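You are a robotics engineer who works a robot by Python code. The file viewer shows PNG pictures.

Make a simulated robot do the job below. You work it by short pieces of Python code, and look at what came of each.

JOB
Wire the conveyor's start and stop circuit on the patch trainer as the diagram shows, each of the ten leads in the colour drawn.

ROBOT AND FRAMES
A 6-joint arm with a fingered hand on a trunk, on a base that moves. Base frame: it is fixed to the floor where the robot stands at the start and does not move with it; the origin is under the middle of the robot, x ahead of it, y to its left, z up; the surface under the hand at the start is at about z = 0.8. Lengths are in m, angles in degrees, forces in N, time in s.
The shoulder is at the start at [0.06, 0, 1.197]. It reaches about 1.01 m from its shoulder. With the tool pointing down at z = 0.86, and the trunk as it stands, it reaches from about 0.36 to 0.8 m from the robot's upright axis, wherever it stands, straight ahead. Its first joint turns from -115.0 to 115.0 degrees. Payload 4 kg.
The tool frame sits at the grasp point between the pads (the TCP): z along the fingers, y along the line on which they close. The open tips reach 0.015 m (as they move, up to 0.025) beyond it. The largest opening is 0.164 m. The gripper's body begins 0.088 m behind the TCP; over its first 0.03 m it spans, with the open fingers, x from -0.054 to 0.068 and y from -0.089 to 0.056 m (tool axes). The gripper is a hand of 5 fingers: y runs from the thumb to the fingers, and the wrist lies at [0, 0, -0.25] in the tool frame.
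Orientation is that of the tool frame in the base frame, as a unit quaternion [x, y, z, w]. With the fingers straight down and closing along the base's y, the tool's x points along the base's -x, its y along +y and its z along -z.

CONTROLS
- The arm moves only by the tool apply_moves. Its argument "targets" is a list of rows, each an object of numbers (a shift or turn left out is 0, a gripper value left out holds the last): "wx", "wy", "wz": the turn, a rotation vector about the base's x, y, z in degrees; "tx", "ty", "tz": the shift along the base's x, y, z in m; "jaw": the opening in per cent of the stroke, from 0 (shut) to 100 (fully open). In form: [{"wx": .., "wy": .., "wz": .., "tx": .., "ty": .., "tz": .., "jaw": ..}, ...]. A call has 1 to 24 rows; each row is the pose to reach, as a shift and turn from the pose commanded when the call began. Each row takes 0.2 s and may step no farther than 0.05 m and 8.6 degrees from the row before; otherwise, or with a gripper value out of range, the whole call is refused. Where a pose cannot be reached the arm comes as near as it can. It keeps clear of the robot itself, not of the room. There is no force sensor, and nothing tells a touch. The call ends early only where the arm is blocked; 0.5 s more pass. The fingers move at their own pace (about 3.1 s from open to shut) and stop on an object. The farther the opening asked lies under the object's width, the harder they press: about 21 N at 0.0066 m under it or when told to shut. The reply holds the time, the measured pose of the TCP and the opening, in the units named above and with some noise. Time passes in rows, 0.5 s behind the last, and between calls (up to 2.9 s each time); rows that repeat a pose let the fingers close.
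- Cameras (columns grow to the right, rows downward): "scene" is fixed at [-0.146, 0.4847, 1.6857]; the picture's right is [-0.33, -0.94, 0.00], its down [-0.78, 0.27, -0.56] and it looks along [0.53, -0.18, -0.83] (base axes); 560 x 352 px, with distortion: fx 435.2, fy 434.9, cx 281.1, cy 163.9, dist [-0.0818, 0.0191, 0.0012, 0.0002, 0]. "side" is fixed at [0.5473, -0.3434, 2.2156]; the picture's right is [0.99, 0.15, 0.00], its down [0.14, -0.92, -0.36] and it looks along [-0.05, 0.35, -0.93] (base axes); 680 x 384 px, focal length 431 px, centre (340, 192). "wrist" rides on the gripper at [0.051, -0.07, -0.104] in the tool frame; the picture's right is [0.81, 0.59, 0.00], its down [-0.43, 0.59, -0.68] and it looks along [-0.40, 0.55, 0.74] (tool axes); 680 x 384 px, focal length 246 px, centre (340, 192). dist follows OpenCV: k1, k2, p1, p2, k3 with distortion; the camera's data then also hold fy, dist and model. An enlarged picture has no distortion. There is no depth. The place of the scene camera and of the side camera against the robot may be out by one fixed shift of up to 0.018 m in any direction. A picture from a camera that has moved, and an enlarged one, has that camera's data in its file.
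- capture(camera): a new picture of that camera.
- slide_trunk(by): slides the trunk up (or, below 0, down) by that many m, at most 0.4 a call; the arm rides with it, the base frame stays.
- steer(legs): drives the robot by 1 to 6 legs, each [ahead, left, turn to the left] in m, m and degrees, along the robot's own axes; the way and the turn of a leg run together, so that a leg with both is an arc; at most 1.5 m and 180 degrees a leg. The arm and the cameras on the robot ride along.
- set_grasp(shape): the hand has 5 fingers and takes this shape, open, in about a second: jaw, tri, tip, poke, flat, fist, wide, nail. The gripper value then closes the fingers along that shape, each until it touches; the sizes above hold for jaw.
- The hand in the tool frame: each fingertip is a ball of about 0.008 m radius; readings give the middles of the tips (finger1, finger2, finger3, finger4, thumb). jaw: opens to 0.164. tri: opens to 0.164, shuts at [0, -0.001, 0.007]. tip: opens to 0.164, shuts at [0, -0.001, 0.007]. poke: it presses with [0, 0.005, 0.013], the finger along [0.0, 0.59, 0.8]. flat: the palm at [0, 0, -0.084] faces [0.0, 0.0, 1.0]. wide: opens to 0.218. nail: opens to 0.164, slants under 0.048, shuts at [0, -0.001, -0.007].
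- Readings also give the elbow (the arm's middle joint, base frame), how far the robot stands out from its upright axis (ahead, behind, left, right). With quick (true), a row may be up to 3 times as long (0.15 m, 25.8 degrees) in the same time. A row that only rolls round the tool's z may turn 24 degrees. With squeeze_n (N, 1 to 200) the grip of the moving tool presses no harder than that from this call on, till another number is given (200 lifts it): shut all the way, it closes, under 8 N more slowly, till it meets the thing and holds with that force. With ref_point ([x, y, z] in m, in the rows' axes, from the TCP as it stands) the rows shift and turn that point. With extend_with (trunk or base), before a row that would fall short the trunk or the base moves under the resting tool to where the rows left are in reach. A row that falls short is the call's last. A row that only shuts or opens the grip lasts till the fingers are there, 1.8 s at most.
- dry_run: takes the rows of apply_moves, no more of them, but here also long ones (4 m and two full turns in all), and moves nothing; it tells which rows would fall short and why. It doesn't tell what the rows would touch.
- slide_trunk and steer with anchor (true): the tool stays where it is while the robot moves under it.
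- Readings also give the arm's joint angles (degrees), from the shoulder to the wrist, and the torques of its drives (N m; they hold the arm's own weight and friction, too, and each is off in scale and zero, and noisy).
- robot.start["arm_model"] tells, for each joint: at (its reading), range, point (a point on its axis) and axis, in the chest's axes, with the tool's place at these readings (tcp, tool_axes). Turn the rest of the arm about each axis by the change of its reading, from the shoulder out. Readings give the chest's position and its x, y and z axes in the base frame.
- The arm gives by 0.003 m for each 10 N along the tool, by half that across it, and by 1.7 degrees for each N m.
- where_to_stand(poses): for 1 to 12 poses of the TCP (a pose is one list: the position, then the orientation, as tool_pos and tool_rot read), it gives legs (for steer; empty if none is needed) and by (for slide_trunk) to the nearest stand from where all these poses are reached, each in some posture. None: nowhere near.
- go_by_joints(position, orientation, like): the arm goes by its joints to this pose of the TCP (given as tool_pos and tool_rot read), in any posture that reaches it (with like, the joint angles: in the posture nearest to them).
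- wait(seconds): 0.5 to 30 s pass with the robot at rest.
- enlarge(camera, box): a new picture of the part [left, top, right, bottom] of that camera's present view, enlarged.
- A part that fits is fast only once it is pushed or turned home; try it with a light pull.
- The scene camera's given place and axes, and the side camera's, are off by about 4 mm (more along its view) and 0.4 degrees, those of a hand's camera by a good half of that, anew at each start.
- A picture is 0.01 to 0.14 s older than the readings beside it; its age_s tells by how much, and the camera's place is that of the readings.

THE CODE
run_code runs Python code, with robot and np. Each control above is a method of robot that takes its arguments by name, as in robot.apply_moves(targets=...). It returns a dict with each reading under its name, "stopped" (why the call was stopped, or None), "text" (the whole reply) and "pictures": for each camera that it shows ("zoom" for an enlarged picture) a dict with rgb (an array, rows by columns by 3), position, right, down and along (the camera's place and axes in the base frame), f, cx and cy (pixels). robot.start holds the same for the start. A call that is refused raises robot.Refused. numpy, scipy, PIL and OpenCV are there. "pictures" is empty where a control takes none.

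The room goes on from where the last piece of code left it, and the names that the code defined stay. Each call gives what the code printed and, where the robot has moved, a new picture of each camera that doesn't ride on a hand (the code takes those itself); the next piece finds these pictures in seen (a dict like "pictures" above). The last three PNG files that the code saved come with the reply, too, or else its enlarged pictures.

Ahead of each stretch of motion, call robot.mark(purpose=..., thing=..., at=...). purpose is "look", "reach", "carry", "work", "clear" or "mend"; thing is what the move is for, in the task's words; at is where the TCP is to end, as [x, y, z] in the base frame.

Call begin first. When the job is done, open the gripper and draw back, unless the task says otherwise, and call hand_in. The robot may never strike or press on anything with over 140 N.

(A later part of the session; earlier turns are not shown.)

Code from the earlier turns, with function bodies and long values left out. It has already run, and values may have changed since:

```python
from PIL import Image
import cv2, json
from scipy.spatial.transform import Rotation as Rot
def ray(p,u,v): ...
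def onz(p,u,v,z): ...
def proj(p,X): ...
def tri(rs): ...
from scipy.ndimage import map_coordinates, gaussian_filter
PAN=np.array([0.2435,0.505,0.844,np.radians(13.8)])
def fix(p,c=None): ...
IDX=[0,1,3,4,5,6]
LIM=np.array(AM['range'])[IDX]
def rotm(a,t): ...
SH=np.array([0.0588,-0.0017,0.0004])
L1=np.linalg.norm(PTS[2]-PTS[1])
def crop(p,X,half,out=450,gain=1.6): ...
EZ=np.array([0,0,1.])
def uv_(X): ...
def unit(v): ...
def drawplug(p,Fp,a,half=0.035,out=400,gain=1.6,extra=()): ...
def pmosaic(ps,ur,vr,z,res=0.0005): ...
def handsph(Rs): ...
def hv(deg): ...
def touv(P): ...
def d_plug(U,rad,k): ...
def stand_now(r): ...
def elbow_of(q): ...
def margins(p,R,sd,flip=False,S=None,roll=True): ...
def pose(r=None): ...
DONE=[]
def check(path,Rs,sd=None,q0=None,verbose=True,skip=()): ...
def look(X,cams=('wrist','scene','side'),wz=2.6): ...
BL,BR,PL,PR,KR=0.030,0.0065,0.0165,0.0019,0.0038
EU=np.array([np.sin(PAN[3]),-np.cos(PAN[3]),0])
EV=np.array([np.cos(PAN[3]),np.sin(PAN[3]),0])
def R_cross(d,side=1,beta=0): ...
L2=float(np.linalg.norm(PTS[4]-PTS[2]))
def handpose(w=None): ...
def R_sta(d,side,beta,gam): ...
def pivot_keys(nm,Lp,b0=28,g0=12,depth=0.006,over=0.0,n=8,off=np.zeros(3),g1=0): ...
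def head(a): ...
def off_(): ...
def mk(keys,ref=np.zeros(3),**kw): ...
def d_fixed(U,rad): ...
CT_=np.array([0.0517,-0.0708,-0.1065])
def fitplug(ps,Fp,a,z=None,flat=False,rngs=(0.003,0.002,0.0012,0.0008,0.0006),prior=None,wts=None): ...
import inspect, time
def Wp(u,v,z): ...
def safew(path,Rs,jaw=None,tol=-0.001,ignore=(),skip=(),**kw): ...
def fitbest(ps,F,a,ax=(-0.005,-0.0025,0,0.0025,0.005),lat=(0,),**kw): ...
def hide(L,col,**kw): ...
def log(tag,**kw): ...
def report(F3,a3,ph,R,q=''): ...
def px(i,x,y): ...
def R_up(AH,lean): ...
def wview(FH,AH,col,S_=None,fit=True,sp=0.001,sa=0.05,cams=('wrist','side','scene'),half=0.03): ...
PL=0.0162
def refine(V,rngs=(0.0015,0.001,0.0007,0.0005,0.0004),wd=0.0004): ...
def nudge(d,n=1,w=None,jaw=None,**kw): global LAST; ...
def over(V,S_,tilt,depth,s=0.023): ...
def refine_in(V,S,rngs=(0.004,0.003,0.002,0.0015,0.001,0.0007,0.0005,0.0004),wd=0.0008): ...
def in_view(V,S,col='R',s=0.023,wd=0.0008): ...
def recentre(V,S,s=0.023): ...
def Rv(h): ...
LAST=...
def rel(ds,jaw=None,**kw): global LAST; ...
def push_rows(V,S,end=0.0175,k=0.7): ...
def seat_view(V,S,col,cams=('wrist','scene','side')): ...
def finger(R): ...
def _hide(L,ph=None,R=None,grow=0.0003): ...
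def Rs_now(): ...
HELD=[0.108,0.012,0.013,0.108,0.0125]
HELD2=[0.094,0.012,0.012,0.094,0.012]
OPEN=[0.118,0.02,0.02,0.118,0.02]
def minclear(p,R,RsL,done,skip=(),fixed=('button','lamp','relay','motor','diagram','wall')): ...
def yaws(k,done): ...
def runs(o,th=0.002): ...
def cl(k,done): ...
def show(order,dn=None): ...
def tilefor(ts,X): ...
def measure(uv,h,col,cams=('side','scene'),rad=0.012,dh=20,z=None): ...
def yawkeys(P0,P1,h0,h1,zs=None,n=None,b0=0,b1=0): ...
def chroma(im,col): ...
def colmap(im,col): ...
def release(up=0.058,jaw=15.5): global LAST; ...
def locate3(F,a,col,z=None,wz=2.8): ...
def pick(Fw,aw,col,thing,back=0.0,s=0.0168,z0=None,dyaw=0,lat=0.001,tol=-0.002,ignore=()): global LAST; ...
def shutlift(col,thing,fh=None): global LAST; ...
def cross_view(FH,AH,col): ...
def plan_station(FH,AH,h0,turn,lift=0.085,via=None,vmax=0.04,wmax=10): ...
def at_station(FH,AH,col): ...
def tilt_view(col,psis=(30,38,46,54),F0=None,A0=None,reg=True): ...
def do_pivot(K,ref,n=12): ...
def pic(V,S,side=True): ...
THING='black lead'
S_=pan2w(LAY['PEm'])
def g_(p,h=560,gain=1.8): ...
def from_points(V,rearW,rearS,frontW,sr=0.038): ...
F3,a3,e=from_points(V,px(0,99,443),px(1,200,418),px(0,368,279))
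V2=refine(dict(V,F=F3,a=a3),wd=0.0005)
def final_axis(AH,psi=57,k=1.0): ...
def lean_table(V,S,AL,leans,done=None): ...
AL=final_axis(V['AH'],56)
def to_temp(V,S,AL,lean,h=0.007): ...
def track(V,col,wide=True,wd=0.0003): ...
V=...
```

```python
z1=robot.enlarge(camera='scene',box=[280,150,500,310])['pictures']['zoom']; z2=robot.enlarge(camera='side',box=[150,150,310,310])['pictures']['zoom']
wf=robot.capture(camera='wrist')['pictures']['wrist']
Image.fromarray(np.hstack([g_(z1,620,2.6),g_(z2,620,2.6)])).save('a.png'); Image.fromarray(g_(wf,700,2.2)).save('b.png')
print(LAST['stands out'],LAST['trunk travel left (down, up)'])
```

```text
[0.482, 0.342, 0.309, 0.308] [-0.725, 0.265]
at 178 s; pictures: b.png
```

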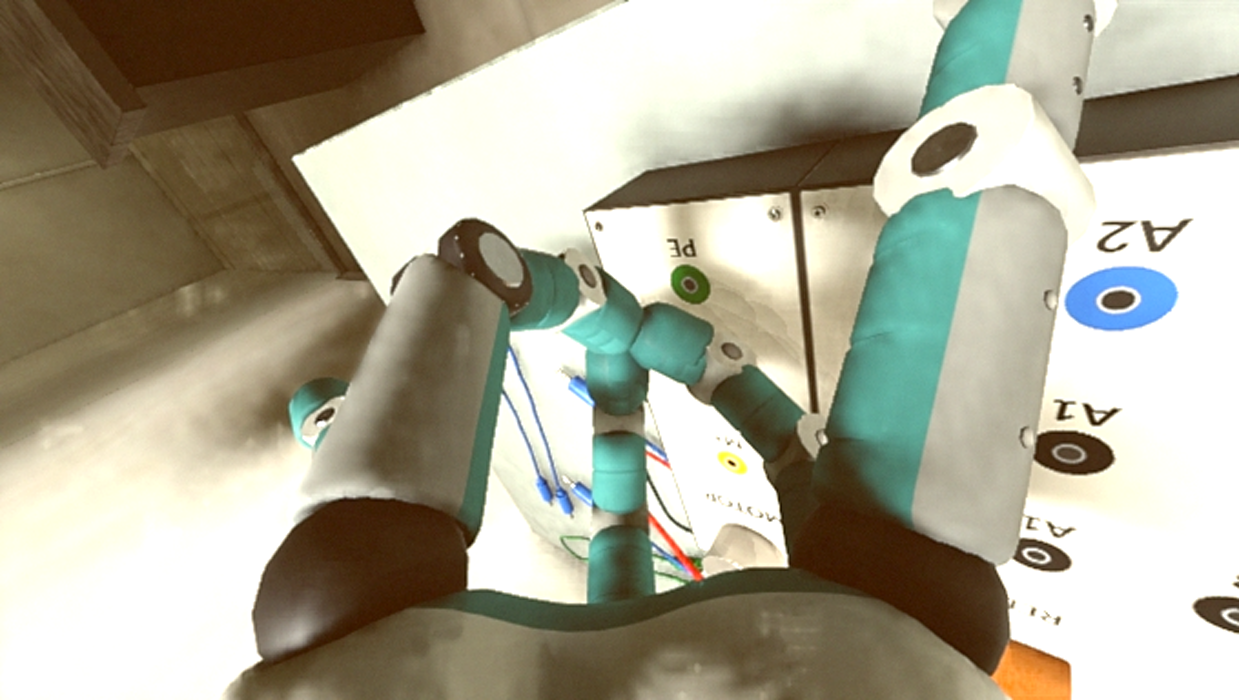

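```python
Image.fromarray(g_(z1,560,2.8)).save('c.png')
z2=robot.enlarge(camera='side',box=[170,160,300,290])['pictures']['zoom']
Image.fromarray(g_(z2,640,3.0)).save('d.png')
for cam,z in (('scene',z1),('side',z2)):
    print(cam,z['rgb'].shape,[np.round(proj(fix(z),Wp(0.48,-0.15,h))) for h in (0.6,0.3,0.15,0.0)])
```

```text
scene (350, 560, 3) [array([309., 186.]), array([262., 268.]), array([244., 300.]), array([229., 326.])]
side (384, 680, 3) [array([435., 255.]), array([466., 303.]), array([478., 322.]), array([489., 338.])]
at 178 s; pictures: c.png, d.png
```

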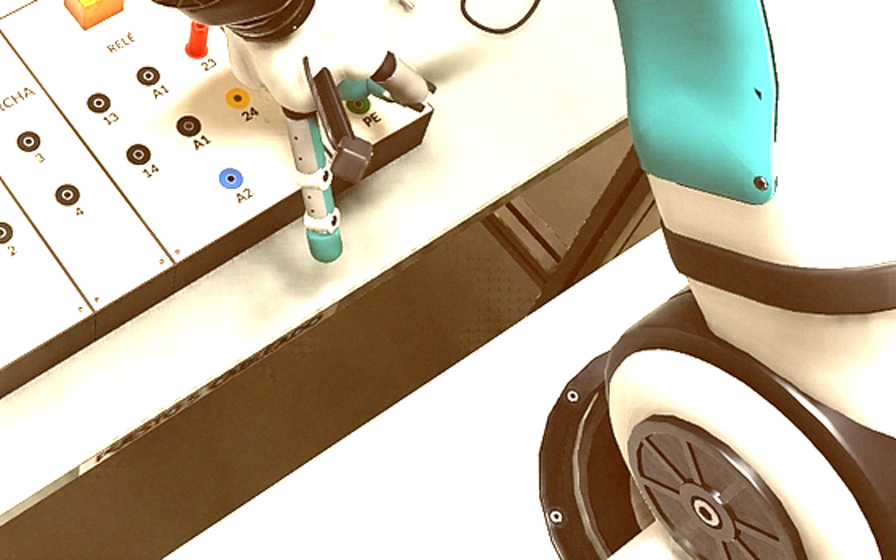

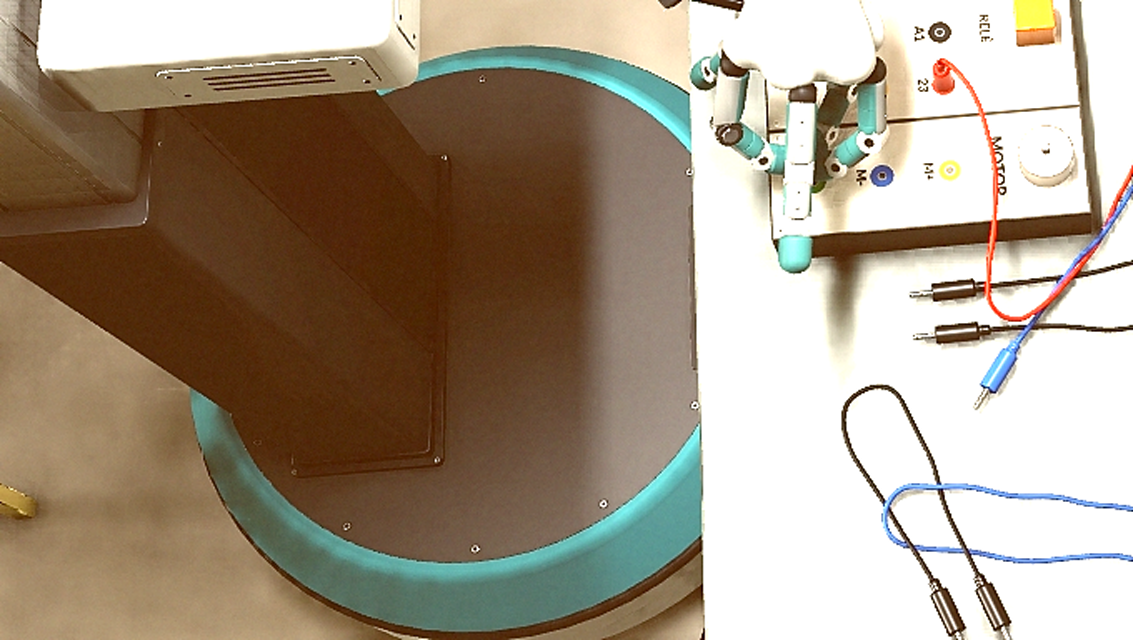

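```python
full=robot.capture(camera='side')['pictures']['side']
Image.fromarray(np.clip(pmosaic([full],(-0.6,1.3),(-1.5,0.1),0.0,0.002).astype(float)*1.3,0,255).astype(np.uint8)).save('a.png')
print(LIM, L1,L2,SH)
```

```text
[[-112.  112.]
 [ -18.  155.]
 [   2.  147.]
 [-164.  164.]
 [ -81.   81.]
 [-172.  172.]] 0.354889475752663 0.40603827405800064 [ 0.0588 -0.0017  0.0004]
at 178 s; pictures: a.png
```

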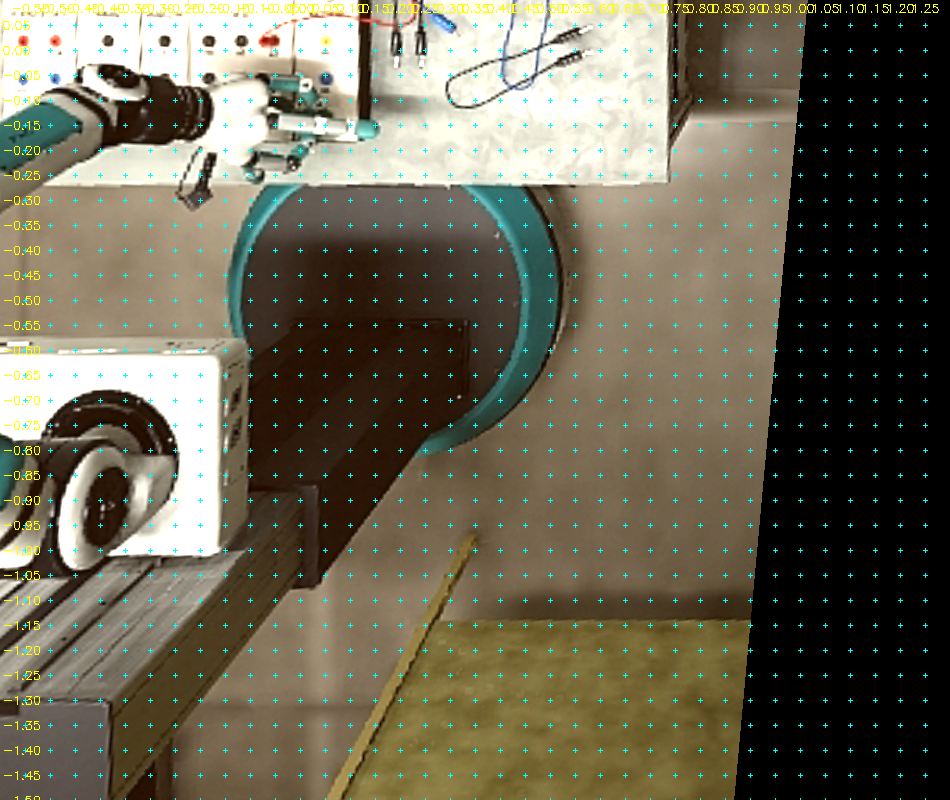

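```python
ph,R=handpose(); goal=Wp(0.61,-0.15,0.93)
robot.mark(purpose='mend',thing='black lead that fell: back off to see and reach it',at=list(map(float,goal-0.15*EV)))
path=mk([(ph+0.03*EZ+0.01*EU-0.005*EV,R),(Wp(0.47,-0.09,0.94),R_cross(hv(195),1,12)),(goal,Rv(190))],vmax=0.045,wmax=8)
if safew(path,OPEN,jaw=15.5):
    LAST=robot.steer(legs=[[-0.15,0,0]]); print(LAST['stopped'],LAST['robot x, y, heading'],uv_(np.array(LAST['chest position'])))
    z1=robot.enlarge(camera='scene',box=[300,200,460,320])['pictures']['zoom']
    wf=robot.capture(camera='wrist')['pictures']['wrist']
    Image.fromarray(np.hstack([g_(z1,560,2.8),g_(wf,560,2.2)])).save('a.png')
```

```text
rows 10 joint margin 3 chest 0.069 step 26 min q5 19 end [ 58.  24. 125.   0.  32. -69.] {}
t 181.5 err mm [ 0.1 -2.8  2.3] deg 0.31 width 0.0251 q [58.3, 22.9, 0.0, 124.7, 0.6, 32.2, -69.3]
None [-0.2563, 0.1344, 13.7] [ 0.249  -0.5822  1.1961]
at 183 s; pictures: scene, side, a.png
```

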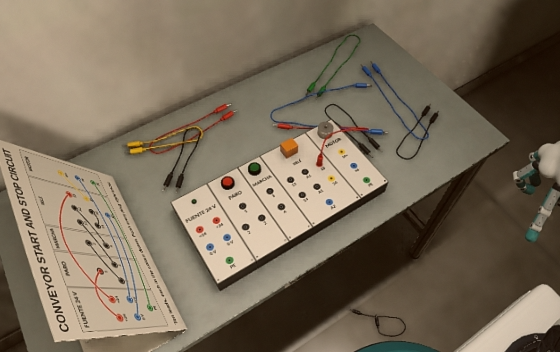

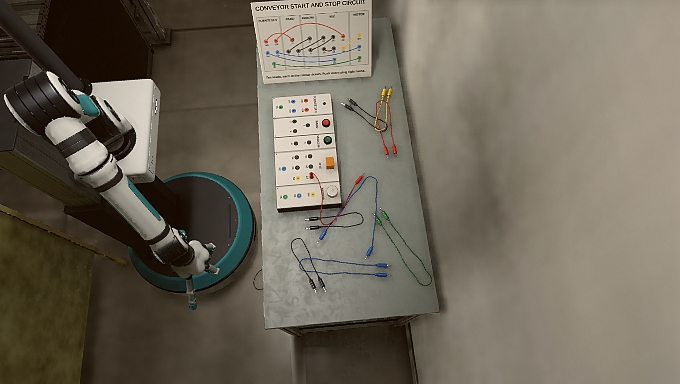

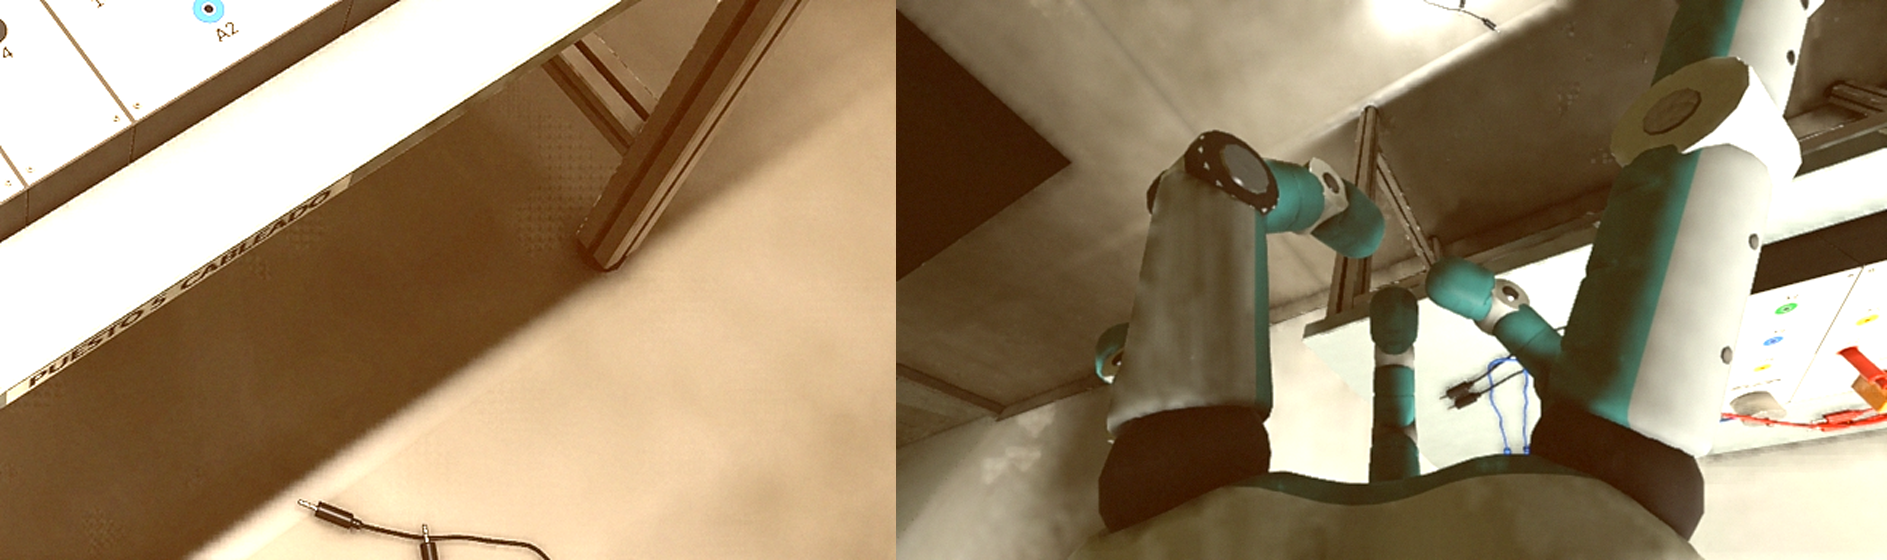

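```python
z1=robot.enlarge(camera='scene',box=[334,293,428,352])['pictures']['zoom']
Image.fromarray(np.clip(pmosaic([z1],(0.35,0.68),(-0.36,-0.08),0.005,0.0005).astype(float)*1.6,0,255).astype(np.uint8)).save('a.png')
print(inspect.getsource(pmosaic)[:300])
full=robot.capture(camera='scene')['pictures']['scene']
print('leg foot',uv_(onz(fix(robot.enlarge(camera='scene',box=[300,200,460,320])['pictures']['zoom']),600/1.6,262/1.6,0.0)))
```

```text
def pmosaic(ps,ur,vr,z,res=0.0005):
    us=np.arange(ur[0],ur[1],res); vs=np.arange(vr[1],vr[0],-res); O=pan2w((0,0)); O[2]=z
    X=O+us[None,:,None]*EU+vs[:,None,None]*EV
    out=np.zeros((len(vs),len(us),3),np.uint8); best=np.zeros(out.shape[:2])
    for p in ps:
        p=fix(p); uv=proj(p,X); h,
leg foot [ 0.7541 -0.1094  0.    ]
at 183 s; pictures: a.png
```

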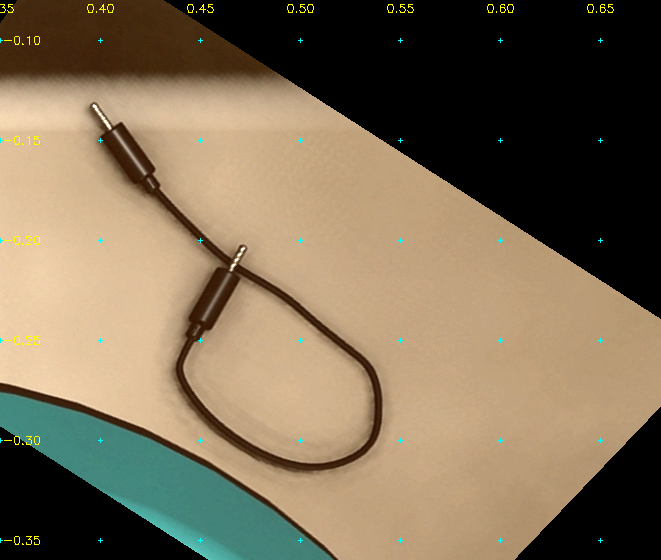

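```python
Ff,af,im=measure((0.413,-0.156),123,'K',cams=('scene',),z=BR)
hov=Ff-0.0175*af; hov[2]=0.035
sd=stand_now(LAST); sdl=(sd[0]-0.72*EZ,sd[1])
for z in (0.2,0.1,0.035,0.003):
    p=hov.copy(); p[2]=z; q,jm,cm=margins(p,Rv(head(af)),sdl); print(z,np.round(q),round(jm),round(cm,3),'elbow',np.round(uv_(sdl[0]+sdl[1]@elbow_of(q)),3))
robot.mark(purpose='mend',thing='black lead: pick it up from the floor',at=list(map(float,hov)))
ph,R=handpose()
path=mk([(Wp(0.595,-0.29,0.93),Rv(156)),(Wp(0.58,-0.285,0.93),Rv(head(af)))],vmax=0.04,wmax=12)
if safew(path,OPEN,jaw=15.5,quick=True):
    for by in (-0.4,-0.32):
        LAST=robot.slide_trunk(by=by); print(LAST['stopped'],LAST['clock'],np.round(uv_(pose()[0]),3),LAST['trunk travel left (down, up)'])
        if LAST['stopped']: break
    wf=robot.capture(camera='wrist')['pictures']['wrist']; Image.fromarray(g_(wf,500,2.0)).save('a.png')
```

```text
plug [ 0.4041 -0.1449] heading 127 (38, 52) [0.93] 1
0.2 [ 24.  23. 129.  -0.  28.  29.] 18 0.161 elbow [ 0.322 -0.366  0.787]
0.1 [ 24.  39. 125.  -0.  16.  29.] 22 0.173 elbow [ 0.354 -0.295  0.728]
0.035 [ 24.  49. 121.  -0.  10.  29.] 26 0.186 elbow [ 0.371 -0.256  0.677]
0.003 [ 24.  55. 118.  -0.   7.  29.] 29 0.184 elbow [ 0.378 -0.241  0.649]
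rows 8 joint margin 19 chest 0.088 step 11 min q5 30 end [ 54.  22. 128.  -0.  30.  -1.] {}
t 185.1 err mm [ 2.2  1.2 -0.1] deg 0.17 width 0.0251 q [54.0, 21.3, 0.0, 127.8, -0.4, 30.9, -0.6]
None 190.5 [ 0.579 -0.284  0.534] [-0.325, 0.665]
None 194.9 [ 0.579 -0.286  0.215] [-0.005, 0.985]
at 195 s; pictures: scene, side, a.png
```

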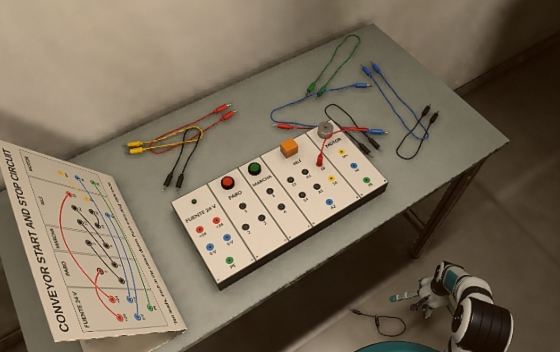

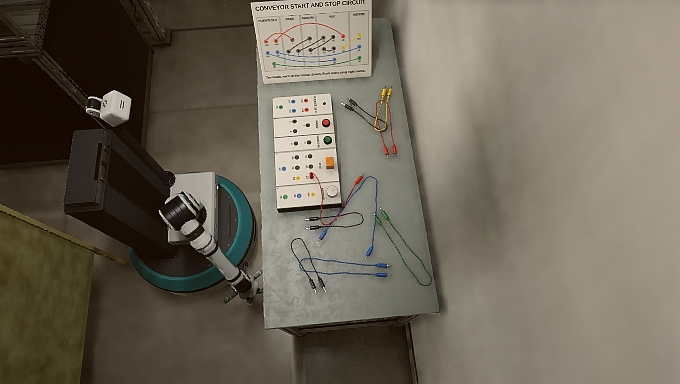

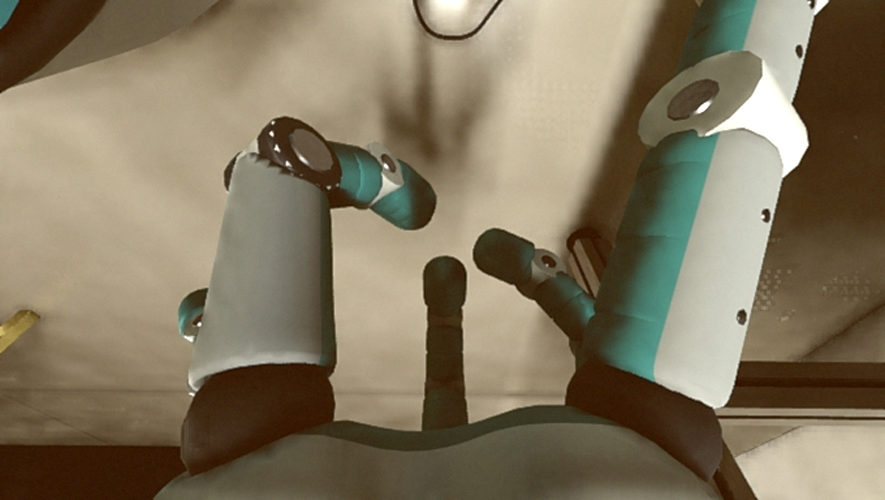

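```python
def base_clear(path):
    c=np.array(LAST['robot x, y, heading'][:2]); S=handsph(OPEN); m=9
    for p,R in path:
        P=S[:,:3]@R.T+p; d=np.maximum(np.linalg.norm(P[:,:2]-c,axis=1)-0.31,P[:,2]-0.26)-S[:,3]; m=min(m,d.min())
    return m
path=mk([(Wp(0.50,-0.20,0.15),Rv(head(af))),(hov+0.03*EZ+0.01*EU,Rv(head(af))),(hov,Rv(head(af)))],vmax=0.04)
print('base',base_clear(path))
if base_clear(path)>0.015 and safew(path,OPEN,jaw=15.5):
    o=off_(); print('off',o,'reading z',pose()[0][2])
    Fw,aw,im=locate3(Ff,af,'K',z=BR+o[2])
    Image.fromarray(im).save('a.png')
```

```text
base 0.05060951040959248
rows 9 joint margin 20 chest 0.093 step 5 min q5 10 end [ 24.  50. 121.  -0.  10.  29.] {'diagram': -17}
NOT RUN
at 195 s; pictures: none, as the robot has not moved
```

```python
_dfix=d_fixed
def d_fixed(U,rad):
    o=_dfix(U,rad); o['diagram']=np.maximum(o['diagram'],0.79-U[:,2]-rad); return o
if safew(path,OPEN,jaw=15.5):
    o=off_(); print('off',o,'reading z',pose()[0][2])
    Fw,aw,im=locate3(Ff,af,'K',z=BR+o[2])
    Image.fromarray(im).save('a.png')
```

```text
rows 9 joint margin 20 chest 0.093 step 5 min q5 10 end [ 24.  50. 121.  -0.  10.  29.] {}
t 197.6 err mm [ 1.4 -1.4 -2.9] deg 0.51 width 0.0251 q [24.6, 48.9, 0.0, 121.3, 1.0, 9.5, 27.9]
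off [-0.0011 -0.0019 -0.0034] reading z 0.0366
wrist [ 0.4079 -0.142 ] heading 125 (26, 27) against the fixed cameras, mm [ 3.8  2.9 -3.4]
at 198 s; pictures: scene, side, a.png
```

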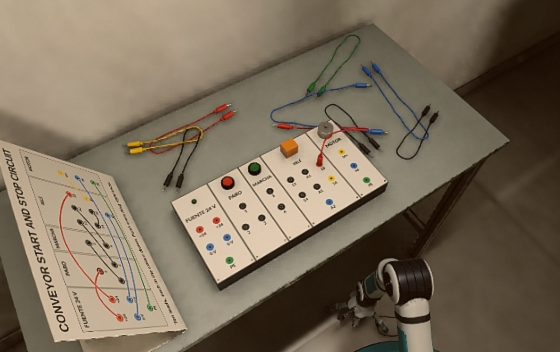

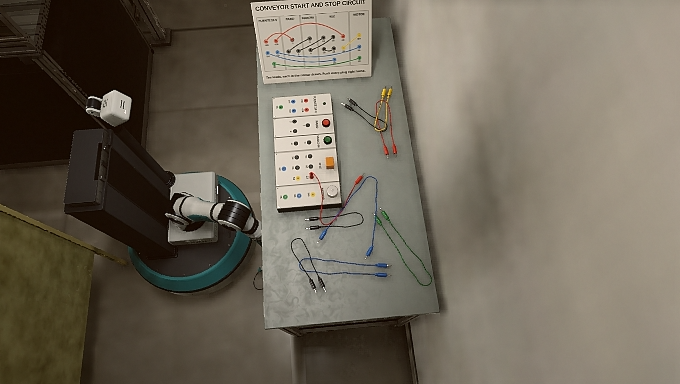

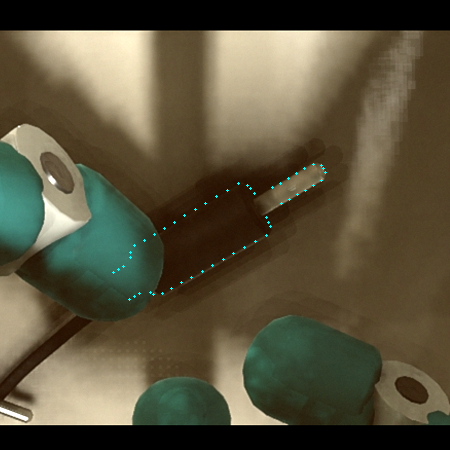

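```python
L_h=hide(look(Fw-0.012*aw,('wrist',),wz=2.8),'K'); tq0=LAST['joint torques']
o=pick(Fw,aw,'K','black lead: pick it up from the floor',z0=-0.003,s=0.0178,lat=0.0)
robot.mark(purpose='mend',thing='black lead: pick it up from the floor',at=list(map(float,pose()[0])))
L_d=hide(look(Fw-0.012*aw,('wrist',),wz=2.8),'K'); ph,R=handpose()
F2,a2,q=fitplug(L_h+L_d,Fw,aw,flat=True,rngs=(0.002,0.0012,0.0008,0.0006)); print('two views: floor at %.1f'%((F2[2]-BR)*1000),q,'in hand',np.round(R.T@(F2-ph)*1000,1))
F2,a2,q=fitplug(L_d,Fw,aw,flat=True,rngs=(0.002,0.0012,0.0008,0.0006)); print('one view: floor at %.1f'%((F2[2]-BR)*1000),q)
print(tq0,LAST['joint torques'],pose()[0][2]); Image.fromarray(o[0]).save('a.png')
```

```text
rows 5 joint margin 27 chest 0.184 step 2 min q5 7 end [ 25.  55. 117.   0.   7.  30.] {}
t 198.9 err mm [ 0.2 -0.4  2.5] deg 0.47 width 0.0251 q [24.5, 54.3, 0.0, 117.9, 0.9, 7.6, 29.5]
hand over surface 3.8 [2.  2.1 0.5]
plug in hand before shutting [13.9 -0.3 -2.7] heading 123 (24, 29)
two views: floor at -2.9 (47, 52) in hand [15.  -0.3 -2.8]
one view: floor at 3.0 (29, 31)
[0.13, -20.26, -0.88, -0.66, 0.1, -0.04, 0.0] [0.1, -20.64, -1.13, -1.51, 0.04, -0.12, 0.0] 0.0062
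at 199 s; pictures: scene, side, a.png
```

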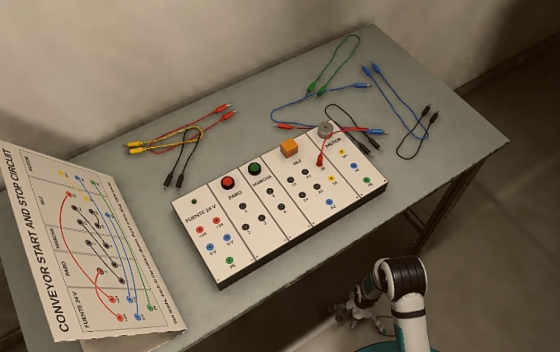

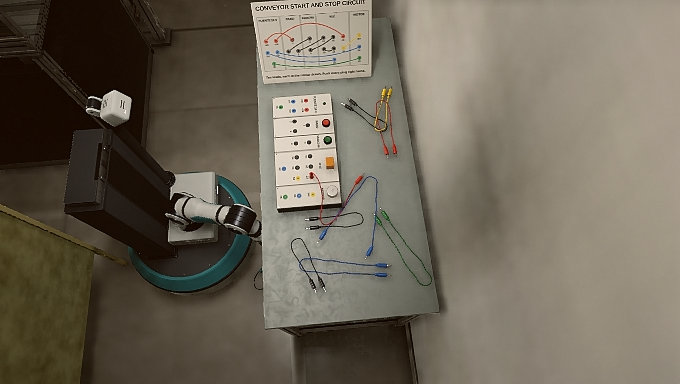

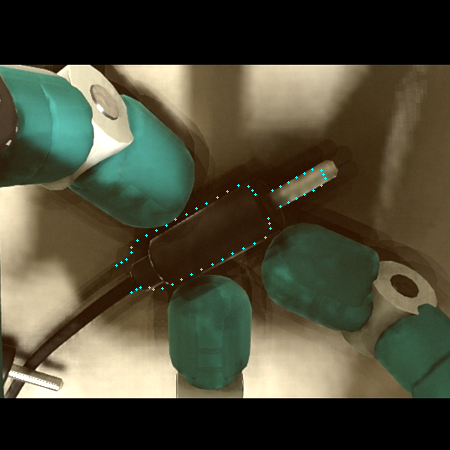

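```python
z_a=handpose()[0][2]; nudge(-0.0025*EZ,1); z_b=handpose()[0][2]; print('moved %.1f'%((z_b-z_a)*1000),LAST['joint torques'],pose()[0][2])
L_d=hide(look(Fw-0.012*aw,('wrist',),wz=2.8),'K'); ph,R=handpose()
F2,a2,q=fitbest(L_d,Fw,aw,ax=(-0.002,0,0.002,0.004),lat=(-0.0015,0,0.0015),flat=True,z=ph[2]+0.002); print(q,'in hand',np.round(R.T@(F2-ph)*1000,1))
Image.fromarray(drawplug(L_d[0],F2,a2,0.04,450,2.5)).save('a.png')
```

```text
t 199.5 width 0.0251 
moved -1.0 [-0.71, -20.79, -1.24, -1.33, 0.05, -0.07, 0.08] 0.0032
(26, 30) in hand [16.5  2.8 -1.9]
at 199 s; pictures: scene, side, a.png
```

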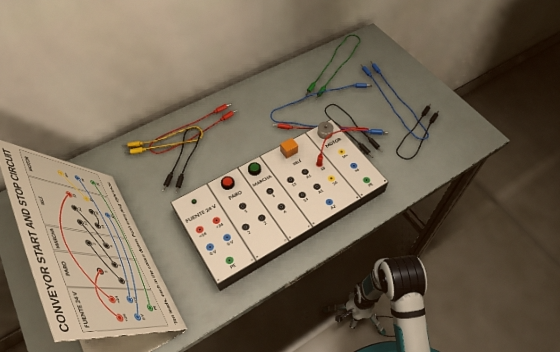

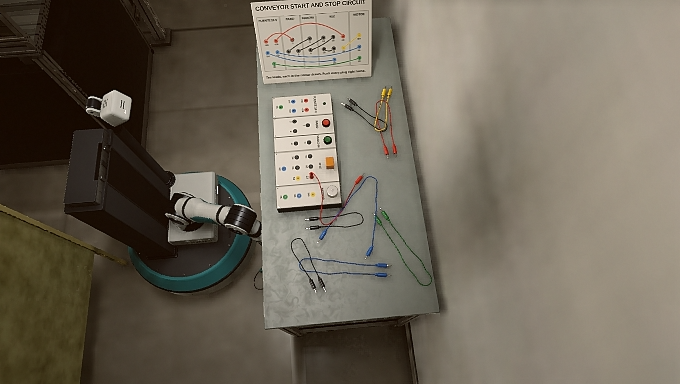

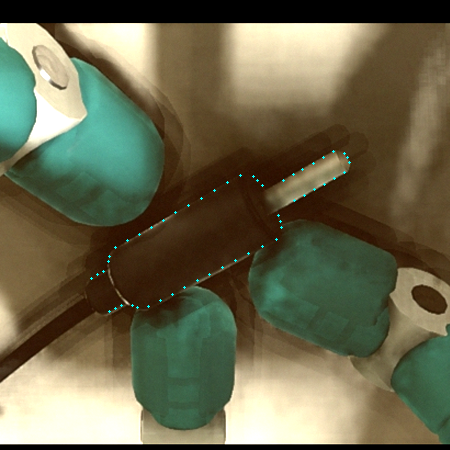

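```python
def wbox():
    return robot.enlarge(camera='wrist',box=[290,110,420,220])['pictures']['zoom']
def pinpx(z,F,a):
    g=np.asarray(z['rgb']).astype(np.float32).sum(-1); u=proj(fix(z),F+0.009*a).astype(int); return g,u
zA=wbox(); gA,u=pinpx(zA,F2,a2)
nudge(-0.002*EZ,1); zB=wbox(); gB=np.asarray(zB['rgb']).astype(np.float32).sum(-1)
t=gA[u[1]-35:u[1]+30,u[0]-40:u[0]+55]; r=cv2.matchTemplate(gB,t,cv2.TM_CCOEFF_NORMED); j=np.unravel_index(r.argmax(),r.shape); sh=np.array([j[1]-(u[0]-40),j[0]-(u[1]-35)])
ex=proj(fix(zA),F2+0.009*a2+0.002*EZ)-proj(fix(zA),F2+0.009*a2); print('shift px',sh,'expected',ex,r.max(),LAST['joint torques'],pose()[0][2],handpose()[0][2])
```

```text
t 199.9 width 0.0251 
shift px [-14  -6] expected [1.769  7.9762] 0.88710207 [0.15, -20.87, -1.01, -1.03, -0.01, -0.08, 0.08] 0.0022 -0.0031213874393711954
at 200 s; pictures: scene, side, 959_zoom.png, 961_zoom.png
```

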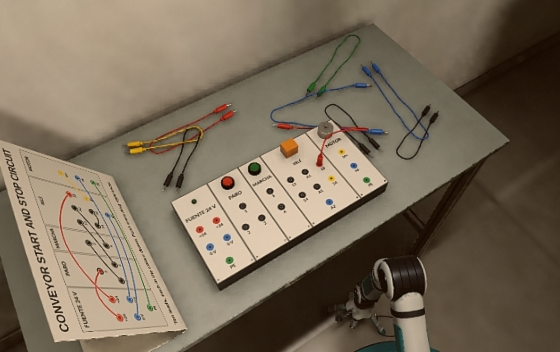

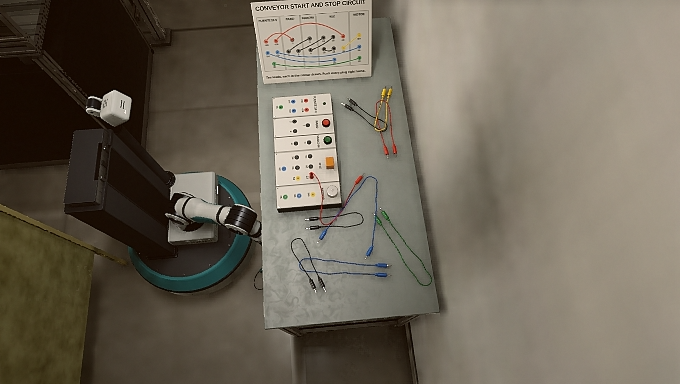

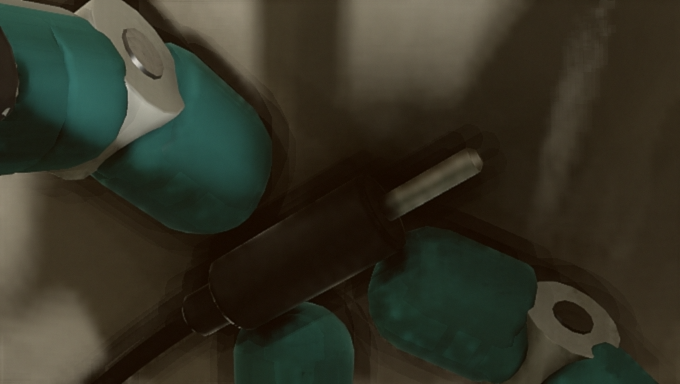

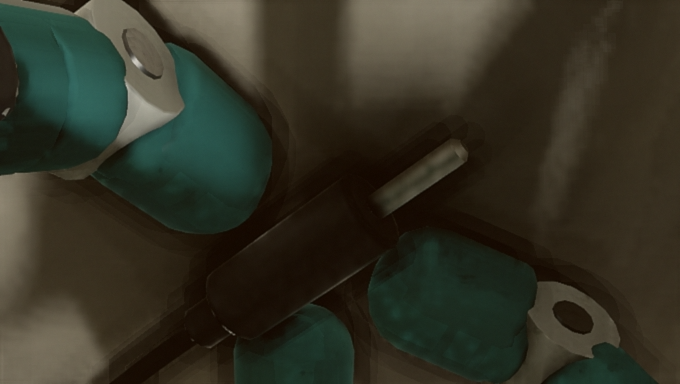

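```python
def track_px(gA,gB,box):
    t=gA[box[1]:box[3],box[0]:box[2]]; r=cv2.matchTemplate(gB[max(box[1]-25,0):box[3]+25,max(box[0]-25,0):box[2]+25],t,cv2.TM_CCOEFF_NORMED); j=np.unravel_index(r.argmax(),r.shape)
    return np.array([j[1]-min(25,box[0]),j[0]-min(25,box[1])]),round(float(r.max()),2)
def gray(z): return gaussian_filter(np.asarray(z['rgb']).astype(np.float32).sum(-1),1.0)
zs=[zB]
for i in range(1):
    nudge(-0.002*EZ,1); zs.append(wbox()); print(LAST['joint torques'],pose()[0][2],handpose()[0][2],LAST['fingertips'][1],LAST['fingertips'][4])
    print(track_px(gray(zs[-2]),gray(zs[-1]),(170,280,232,350)))
Image.fromarray(np.hstack([g_(z,384,2.6) for z in zs[-2:]])).save('a.png')
```

```text
t 200.5 width 0.025 
[-0.57, -18.75, -1.23, -0.67, 0.0, -0.23, 0.03] 0.0007 -0.003820748440503452 [0.0114, 0.0164, -0.0072] [-0.0002, -0.021, -0.0076]
(array([-1,  3]), 0.86)
at 201 s; pictures: scene, side, a.png
```

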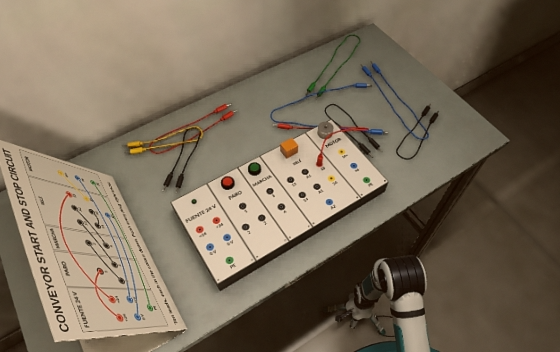

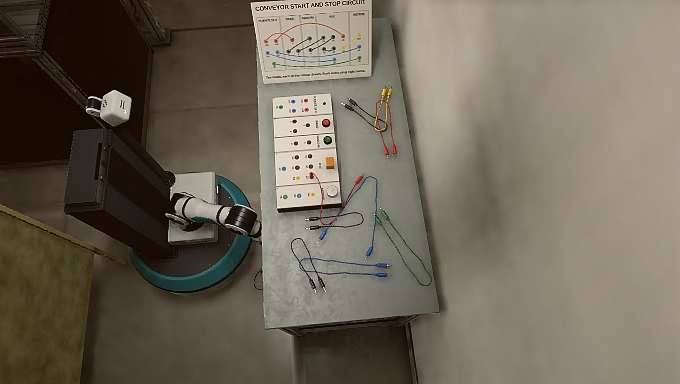

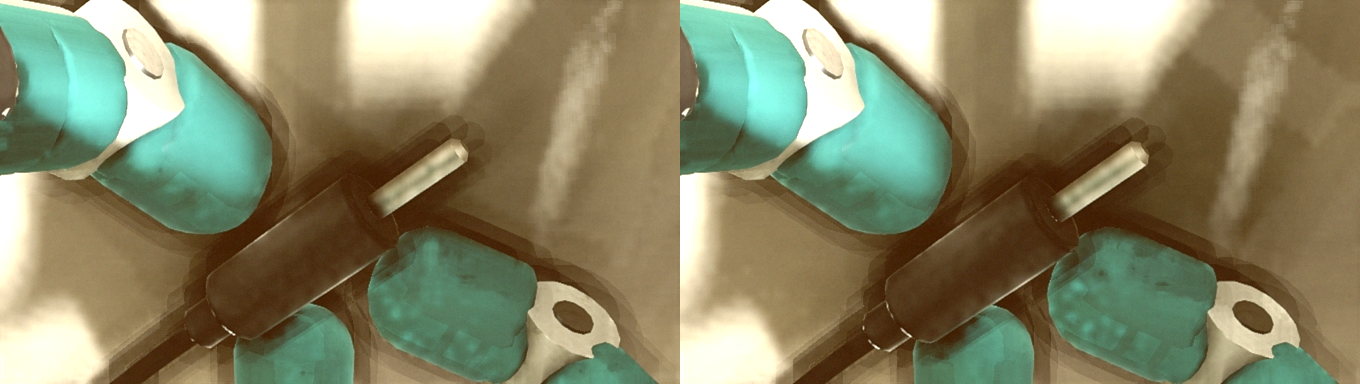

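```python
def shutlift(col,thing,s=0.015,sq=8,purpose='carry'):
    global LAST
    LAST=robot.apply_moves(targets=[{'jaw':0}],squeeze_n=3); print('shut',LAST['gripper_width'],LAST['clock'])
    robot.mark(purpose=purpose,thing=thing,at=list(map(float,Wp(0.45,-0.0675,PAN[2]+0.004))))
    LAST=robot.apply_moves(targets=[{'tz':0.004,'jaw':0},{'tz':0.011,'jaw':0},{'tz':0.020,'jaw':0},{'tz':0.028,'jaw':0}],squeeze_n=sq); log('lifted'); print(LAST['gripper_width'])
    return cross_view(np.array([s,-0.0015,-0.003]),np.array([1.,0,0]),col)
FH,AH,im=shutlift('K','black lead: bring it back up to the table',purpose='mend'); Image.fromarray(im).save('a.png')
```

```text
shut 0.013 201.3
lifted tips R [102.7  13.7  14.2 104.1  13.4] z [ 0.2 -7.8 -6.6  0.4 -8. ] az [ -18.   59.  126. -162.  -89.] tq [-0.39, -20.1, -0.7, -1.19, 0.04, 0.05, 0.09]
0.0106
front [14.8 -0.7 -5.1] axis [ 0.999 -0.041 -0.028] psi -2 (35, 36) ['T s=14.0 d=13.7', 'f2 s=8.1 d=12.4', 'f3 s=23.5 d=11.4'] off chord 2.7 | tip [ 0.3962 -0.1316] -812.3 over panel tilt 91.9
at 203 s; pictures: scene, side, a.png
```

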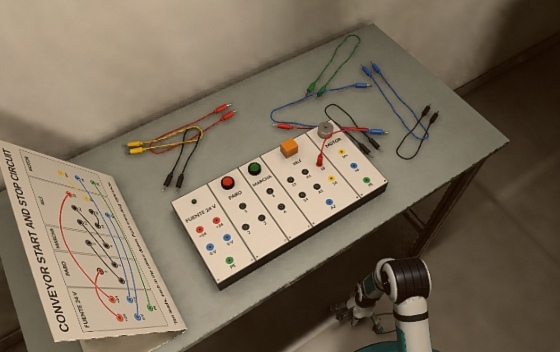

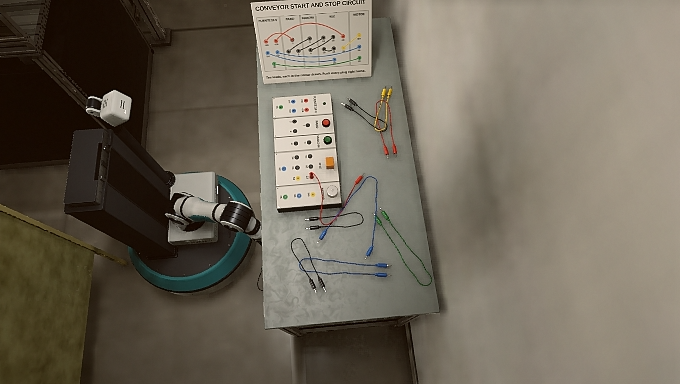

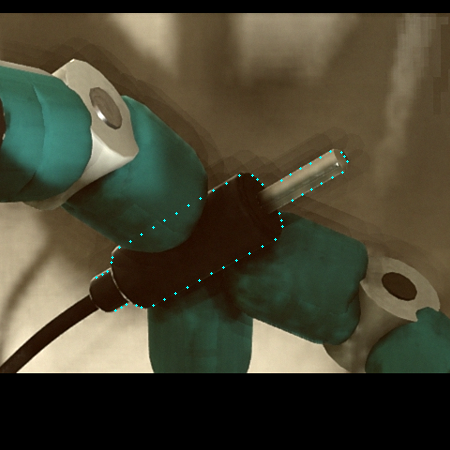

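```python
ph,R=handpose(); h0=head(R[:,0]); top=Wp(0.66,-0.275,0.45)
robot.mark(purpose='mend',thing='black lead: bring it back up to the table',at=list(map(float,top+0.72*EZ+0.15*EV)))
path=mk([(ph+0.06*EZ+0.02*EU-0.005*EV,Rv(h0+4)),(Wp(0.56,-0.24,0.2),Rv(155)),(top,Rv(180))],vmax=0.035,vend=0.15)
sd=stand_now(LAST); o=off_(); c=check([(a+o,b) for a,b in path],HELD2)
E=np.array([uv_(sd[0]+sd[1]@elbow_of(q)) for q in c['Qs']]); print('elbow',np.round(E[::3],2),base_clear(path))
if safew(path,HELD2,jaw=0):
    for by in (0.4,0.32):
        LAST=robot.slide_trunk(by=by); print(LAST['stopped'],LAST['clock'],np.round(uv_(pose()[0]),3),LAST['gripper_width'])
        if LAST['stopped']: break
    wf=robot.capture(camera='wrist')['pictures']['wrist']; Image.fromarray(g_(wf,450,2.0)).save('a.png')
```

```text
rows 18 joint margin 14 chest 0.114 step 9 min q5 10 end [ 59.   9. 104.   0.  67. -59.] {}
elbow [[ 0.37 -0.26  0.68]
 [ 0.38 -0.32  0.74]
 [ 0.39 -0.38  0.77]
 [ 0.37 -0.42  0.8 ]
 [ 0.35 -0.46  0.81]
 [ 0.33 -0.47  0.82]] 0.046815824407788656
rows 18 joint margin 14 chest 0.114 step 9 min q5 10 end [ 59.   9. 104.   0.  67. -59.] {}
t 207.0 err mm [ 1.4 -1.2  0.9] deg 0.53 width 0.0105 q [58.7, 8.4, 0.0, 103.5, -0.2, 67.8, -58.4]
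None 212.8 [ 0.661 -0.273  0.854] 0.0107
None 217.6 [ 0.661 -0.272  1.175] 0.011
at 218 s; pictures: scene, side, a.png
```

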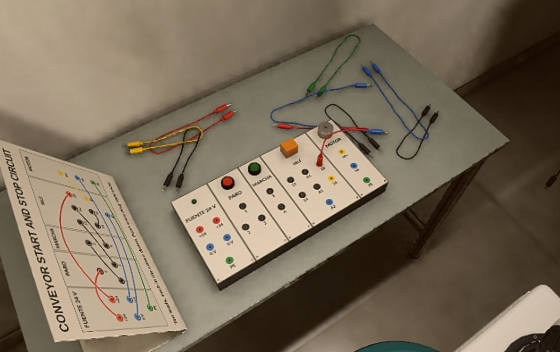

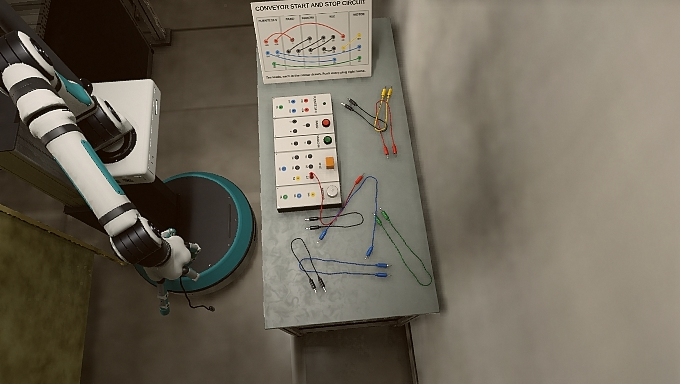

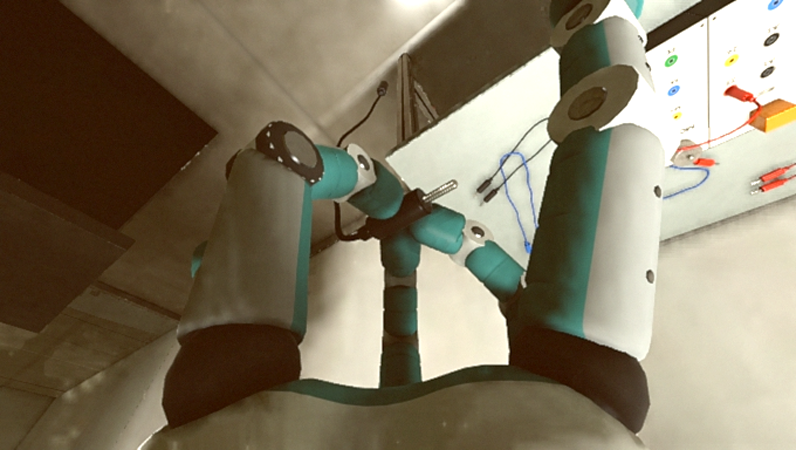

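```python
fs=robot.capture(camera='side')['pictures']['side']; fc=robot.capture(camera='scene')['pictures']['scene']
X,e=tri([ray(fix(fs),211,308),ray(fix(fc),551,181)]); ph,R=handpose(); print('hanging plug',np.round(uv_(X),3),e,'hand',np.round(uv_(ph),3))
if X[2]>0.83:
    LAST=robot.steer(legs=[[0.147,0,0]]); print(LAST['stopped'],LAST['robot x, y, heading'],uv_(np.array(LAST['chest position'])),LAST['gripper_width'])
    FH,AH,im=cross_view(FH,AH,'K'); Image.fromarray(im).save('a.png')
```

```text
hanging plug [ 0.724 -0.288  0.858] [np.float64(0.00032772243629419887), np.float64(0.00032772243629432507)] hand [ 0.661 -0.272  1.171]
None [-0.1099, 0.1707, 13.8] [ 0.2485 -0.4353  1.1938] 0.0109
front [15.4 -1.  -5.8] axis [ 0.997 -0.039 -0.072] psi -4 (37, 41) ['T s=14.5 d=13.4', 'f2 s=8.9 d=11.0', 'f3 s=24.2 d=12.0'] off chord 2.8 | tip [ 0.6313 -0.1299] 336.6 over panel tilt 93.8
at 227 s; pictures: scene, side, a.png
```

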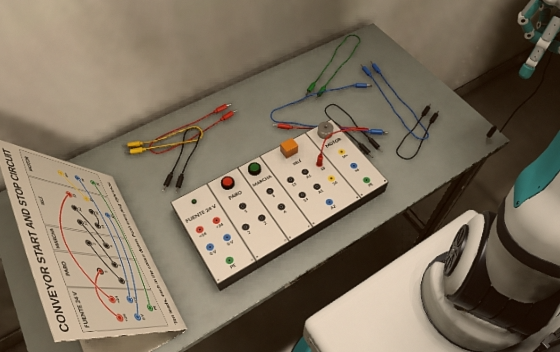

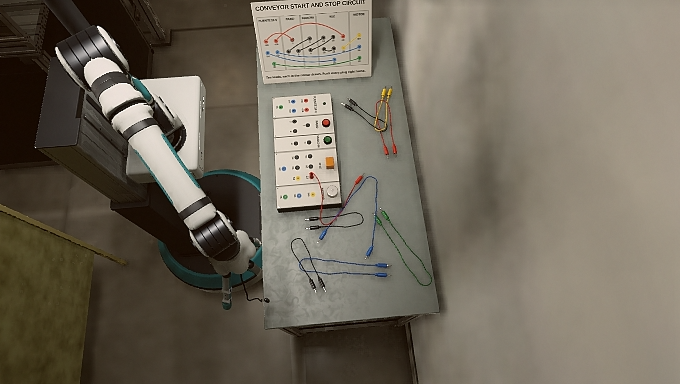

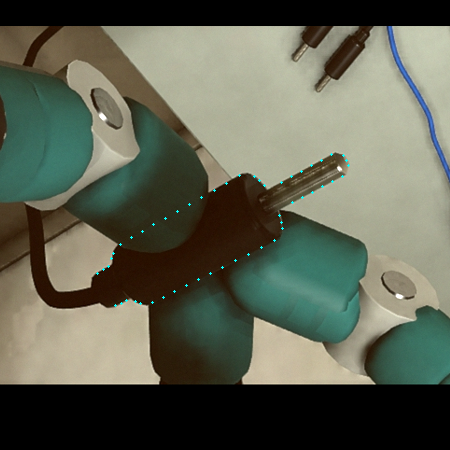

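```python
s_=float(FH[0]-0.0003); ref=FH-s_*AH; K=pivot_keys('NR',s_+PL+0.001,b0=20,g0=2,n=19,depth=0.0072)
robot.mark(purpose='carry',thing='black lead, first plug',at=list(map(float,K[0][0])))
keys=[(Wp(0.686,-0.05,1.158),Rv(180)),(Wp(0.668,-0.04,1.118),Rv(180)),(Wp(0.605,-0.008,1.06),Rv(180)),(Wp(0.55,0.02,0.97),R_cross(hv(180),1,4)),(Wp(0.505,-0.015,0.89),R_cross(hv(180),1,12)),(K[0][0]+0.02*EU+0.008*EZ,R_sta(hv(180),1,19,2)),(K[0][0]+0.005*EU,K[0][1])]
path=mk(keys,ref,vmax=0.026,wmax=6,vend=0.2,vstart=0.3)
w={}
for P_,R_1 in K[:13]:
    Sp=handsph(HELD2); U=touv(Sp[:,:3]@R_1.T+P_-R_1@ref); o=d_fixed(U,Sp[:,3])
    for k,v in o.items(): w[k]=min(w.get(k,(9,0)),(round(v.min()*1000),int(v.argmin())))
print({k:v for k,v in w.items() if v[0]<20})
if safew(path,HELD2,jaw=0):
    FH,AH,im,x=at_station(FH,AH,'K'); log('station')
    Image.fromarray(np.hstack([im,g_(robot.enlarge(camera='side',box=[235,190,345,330])['pictures']['zoom'],450,1.5)])).save('a.png')
```

```text
{'button': (9, 0), 'lamp': (9, 0), 'relay': (9, 0), 'motor': (9, 0), 'wall': (9, 0), 'diagram': (9, 0), 'panel': (1, 12), 'table': (2, 0)}
rows 23 joint margin 11 chest 0.121 step 17 min q5 19 end [ 20.  34. 136. -76.  20.  54.] {'panel': -6, 'table': 2}
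NOT RUN
at 228 s; pictures: none, as the robot has not moved
```

```python
def scanK(s_,ref,Rs=HELD2):
    out=[]
    for b0 in (14,16,18,20):
        for g0 in (-6,-2,2,6,10):
            K=pivot_keys('NR',s_+PL+0.001,b0=b0,g0=g0,n=19,depth=0.0068); w={}
            for P_,R_1 in K[:12]:
                Sp=handsph(Rs); U=touv(Sp[:,:3]@R_1.T+P_-R_1@ref); o=d_fixed(U,Sp[:,3])
                for k in ('panel','table'): w[k]=min(w.get(k,(99,0)),(round(o[k].min()*1000,1),int(o[k].argmin())))
            out.append((min(w['panel'][0],w['table'][0]),b0,g0,w))
    return sorted(out,key=lambda x:-x[0])
for r in scanK(s_,ref)[:6]: print(r)
print(LAST['fingertips'])
```

```text
(np.float64(3.9), 14, -6, {'panel': (np.float64(4.5), 11), 'table': (np.float64(3.9), 0)})
(np.float64(3.6), 14, -2, {'panel': (np.float64(3.6), 12), 'table': (np.float64(5.7), 0)})
(np.float64(3.4), 16, -2, {'panel': (np.float64(3.4), 12), 'table': (np.float64(3.8), 0)})
(np.float64(2.0), 16, -6, {'panel': (np.float64(4.3), 11), 'table': (np.float64(2.0), 0)})
(np.float64(1.9), 18, -2, {'panel': (np.float64(3.3), 12), 'table': (np.float64(1.9), 0)})
(np.float64(1.5), 14, 2, {'panel': (np.float64(1.5), 12), 'table': (np.float64(7.7), 0)})
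[[0.0885, -0.0287, 0.0054], [0.0068, 0.0102, -0.0068], [-0.0084, 0.0117, -0.0065], [-0.1001, -0.0323, -0.0005], [0.0002, -0.0134, -0.008]]
at 228 s; pictures: none, as the robot has not moved
```

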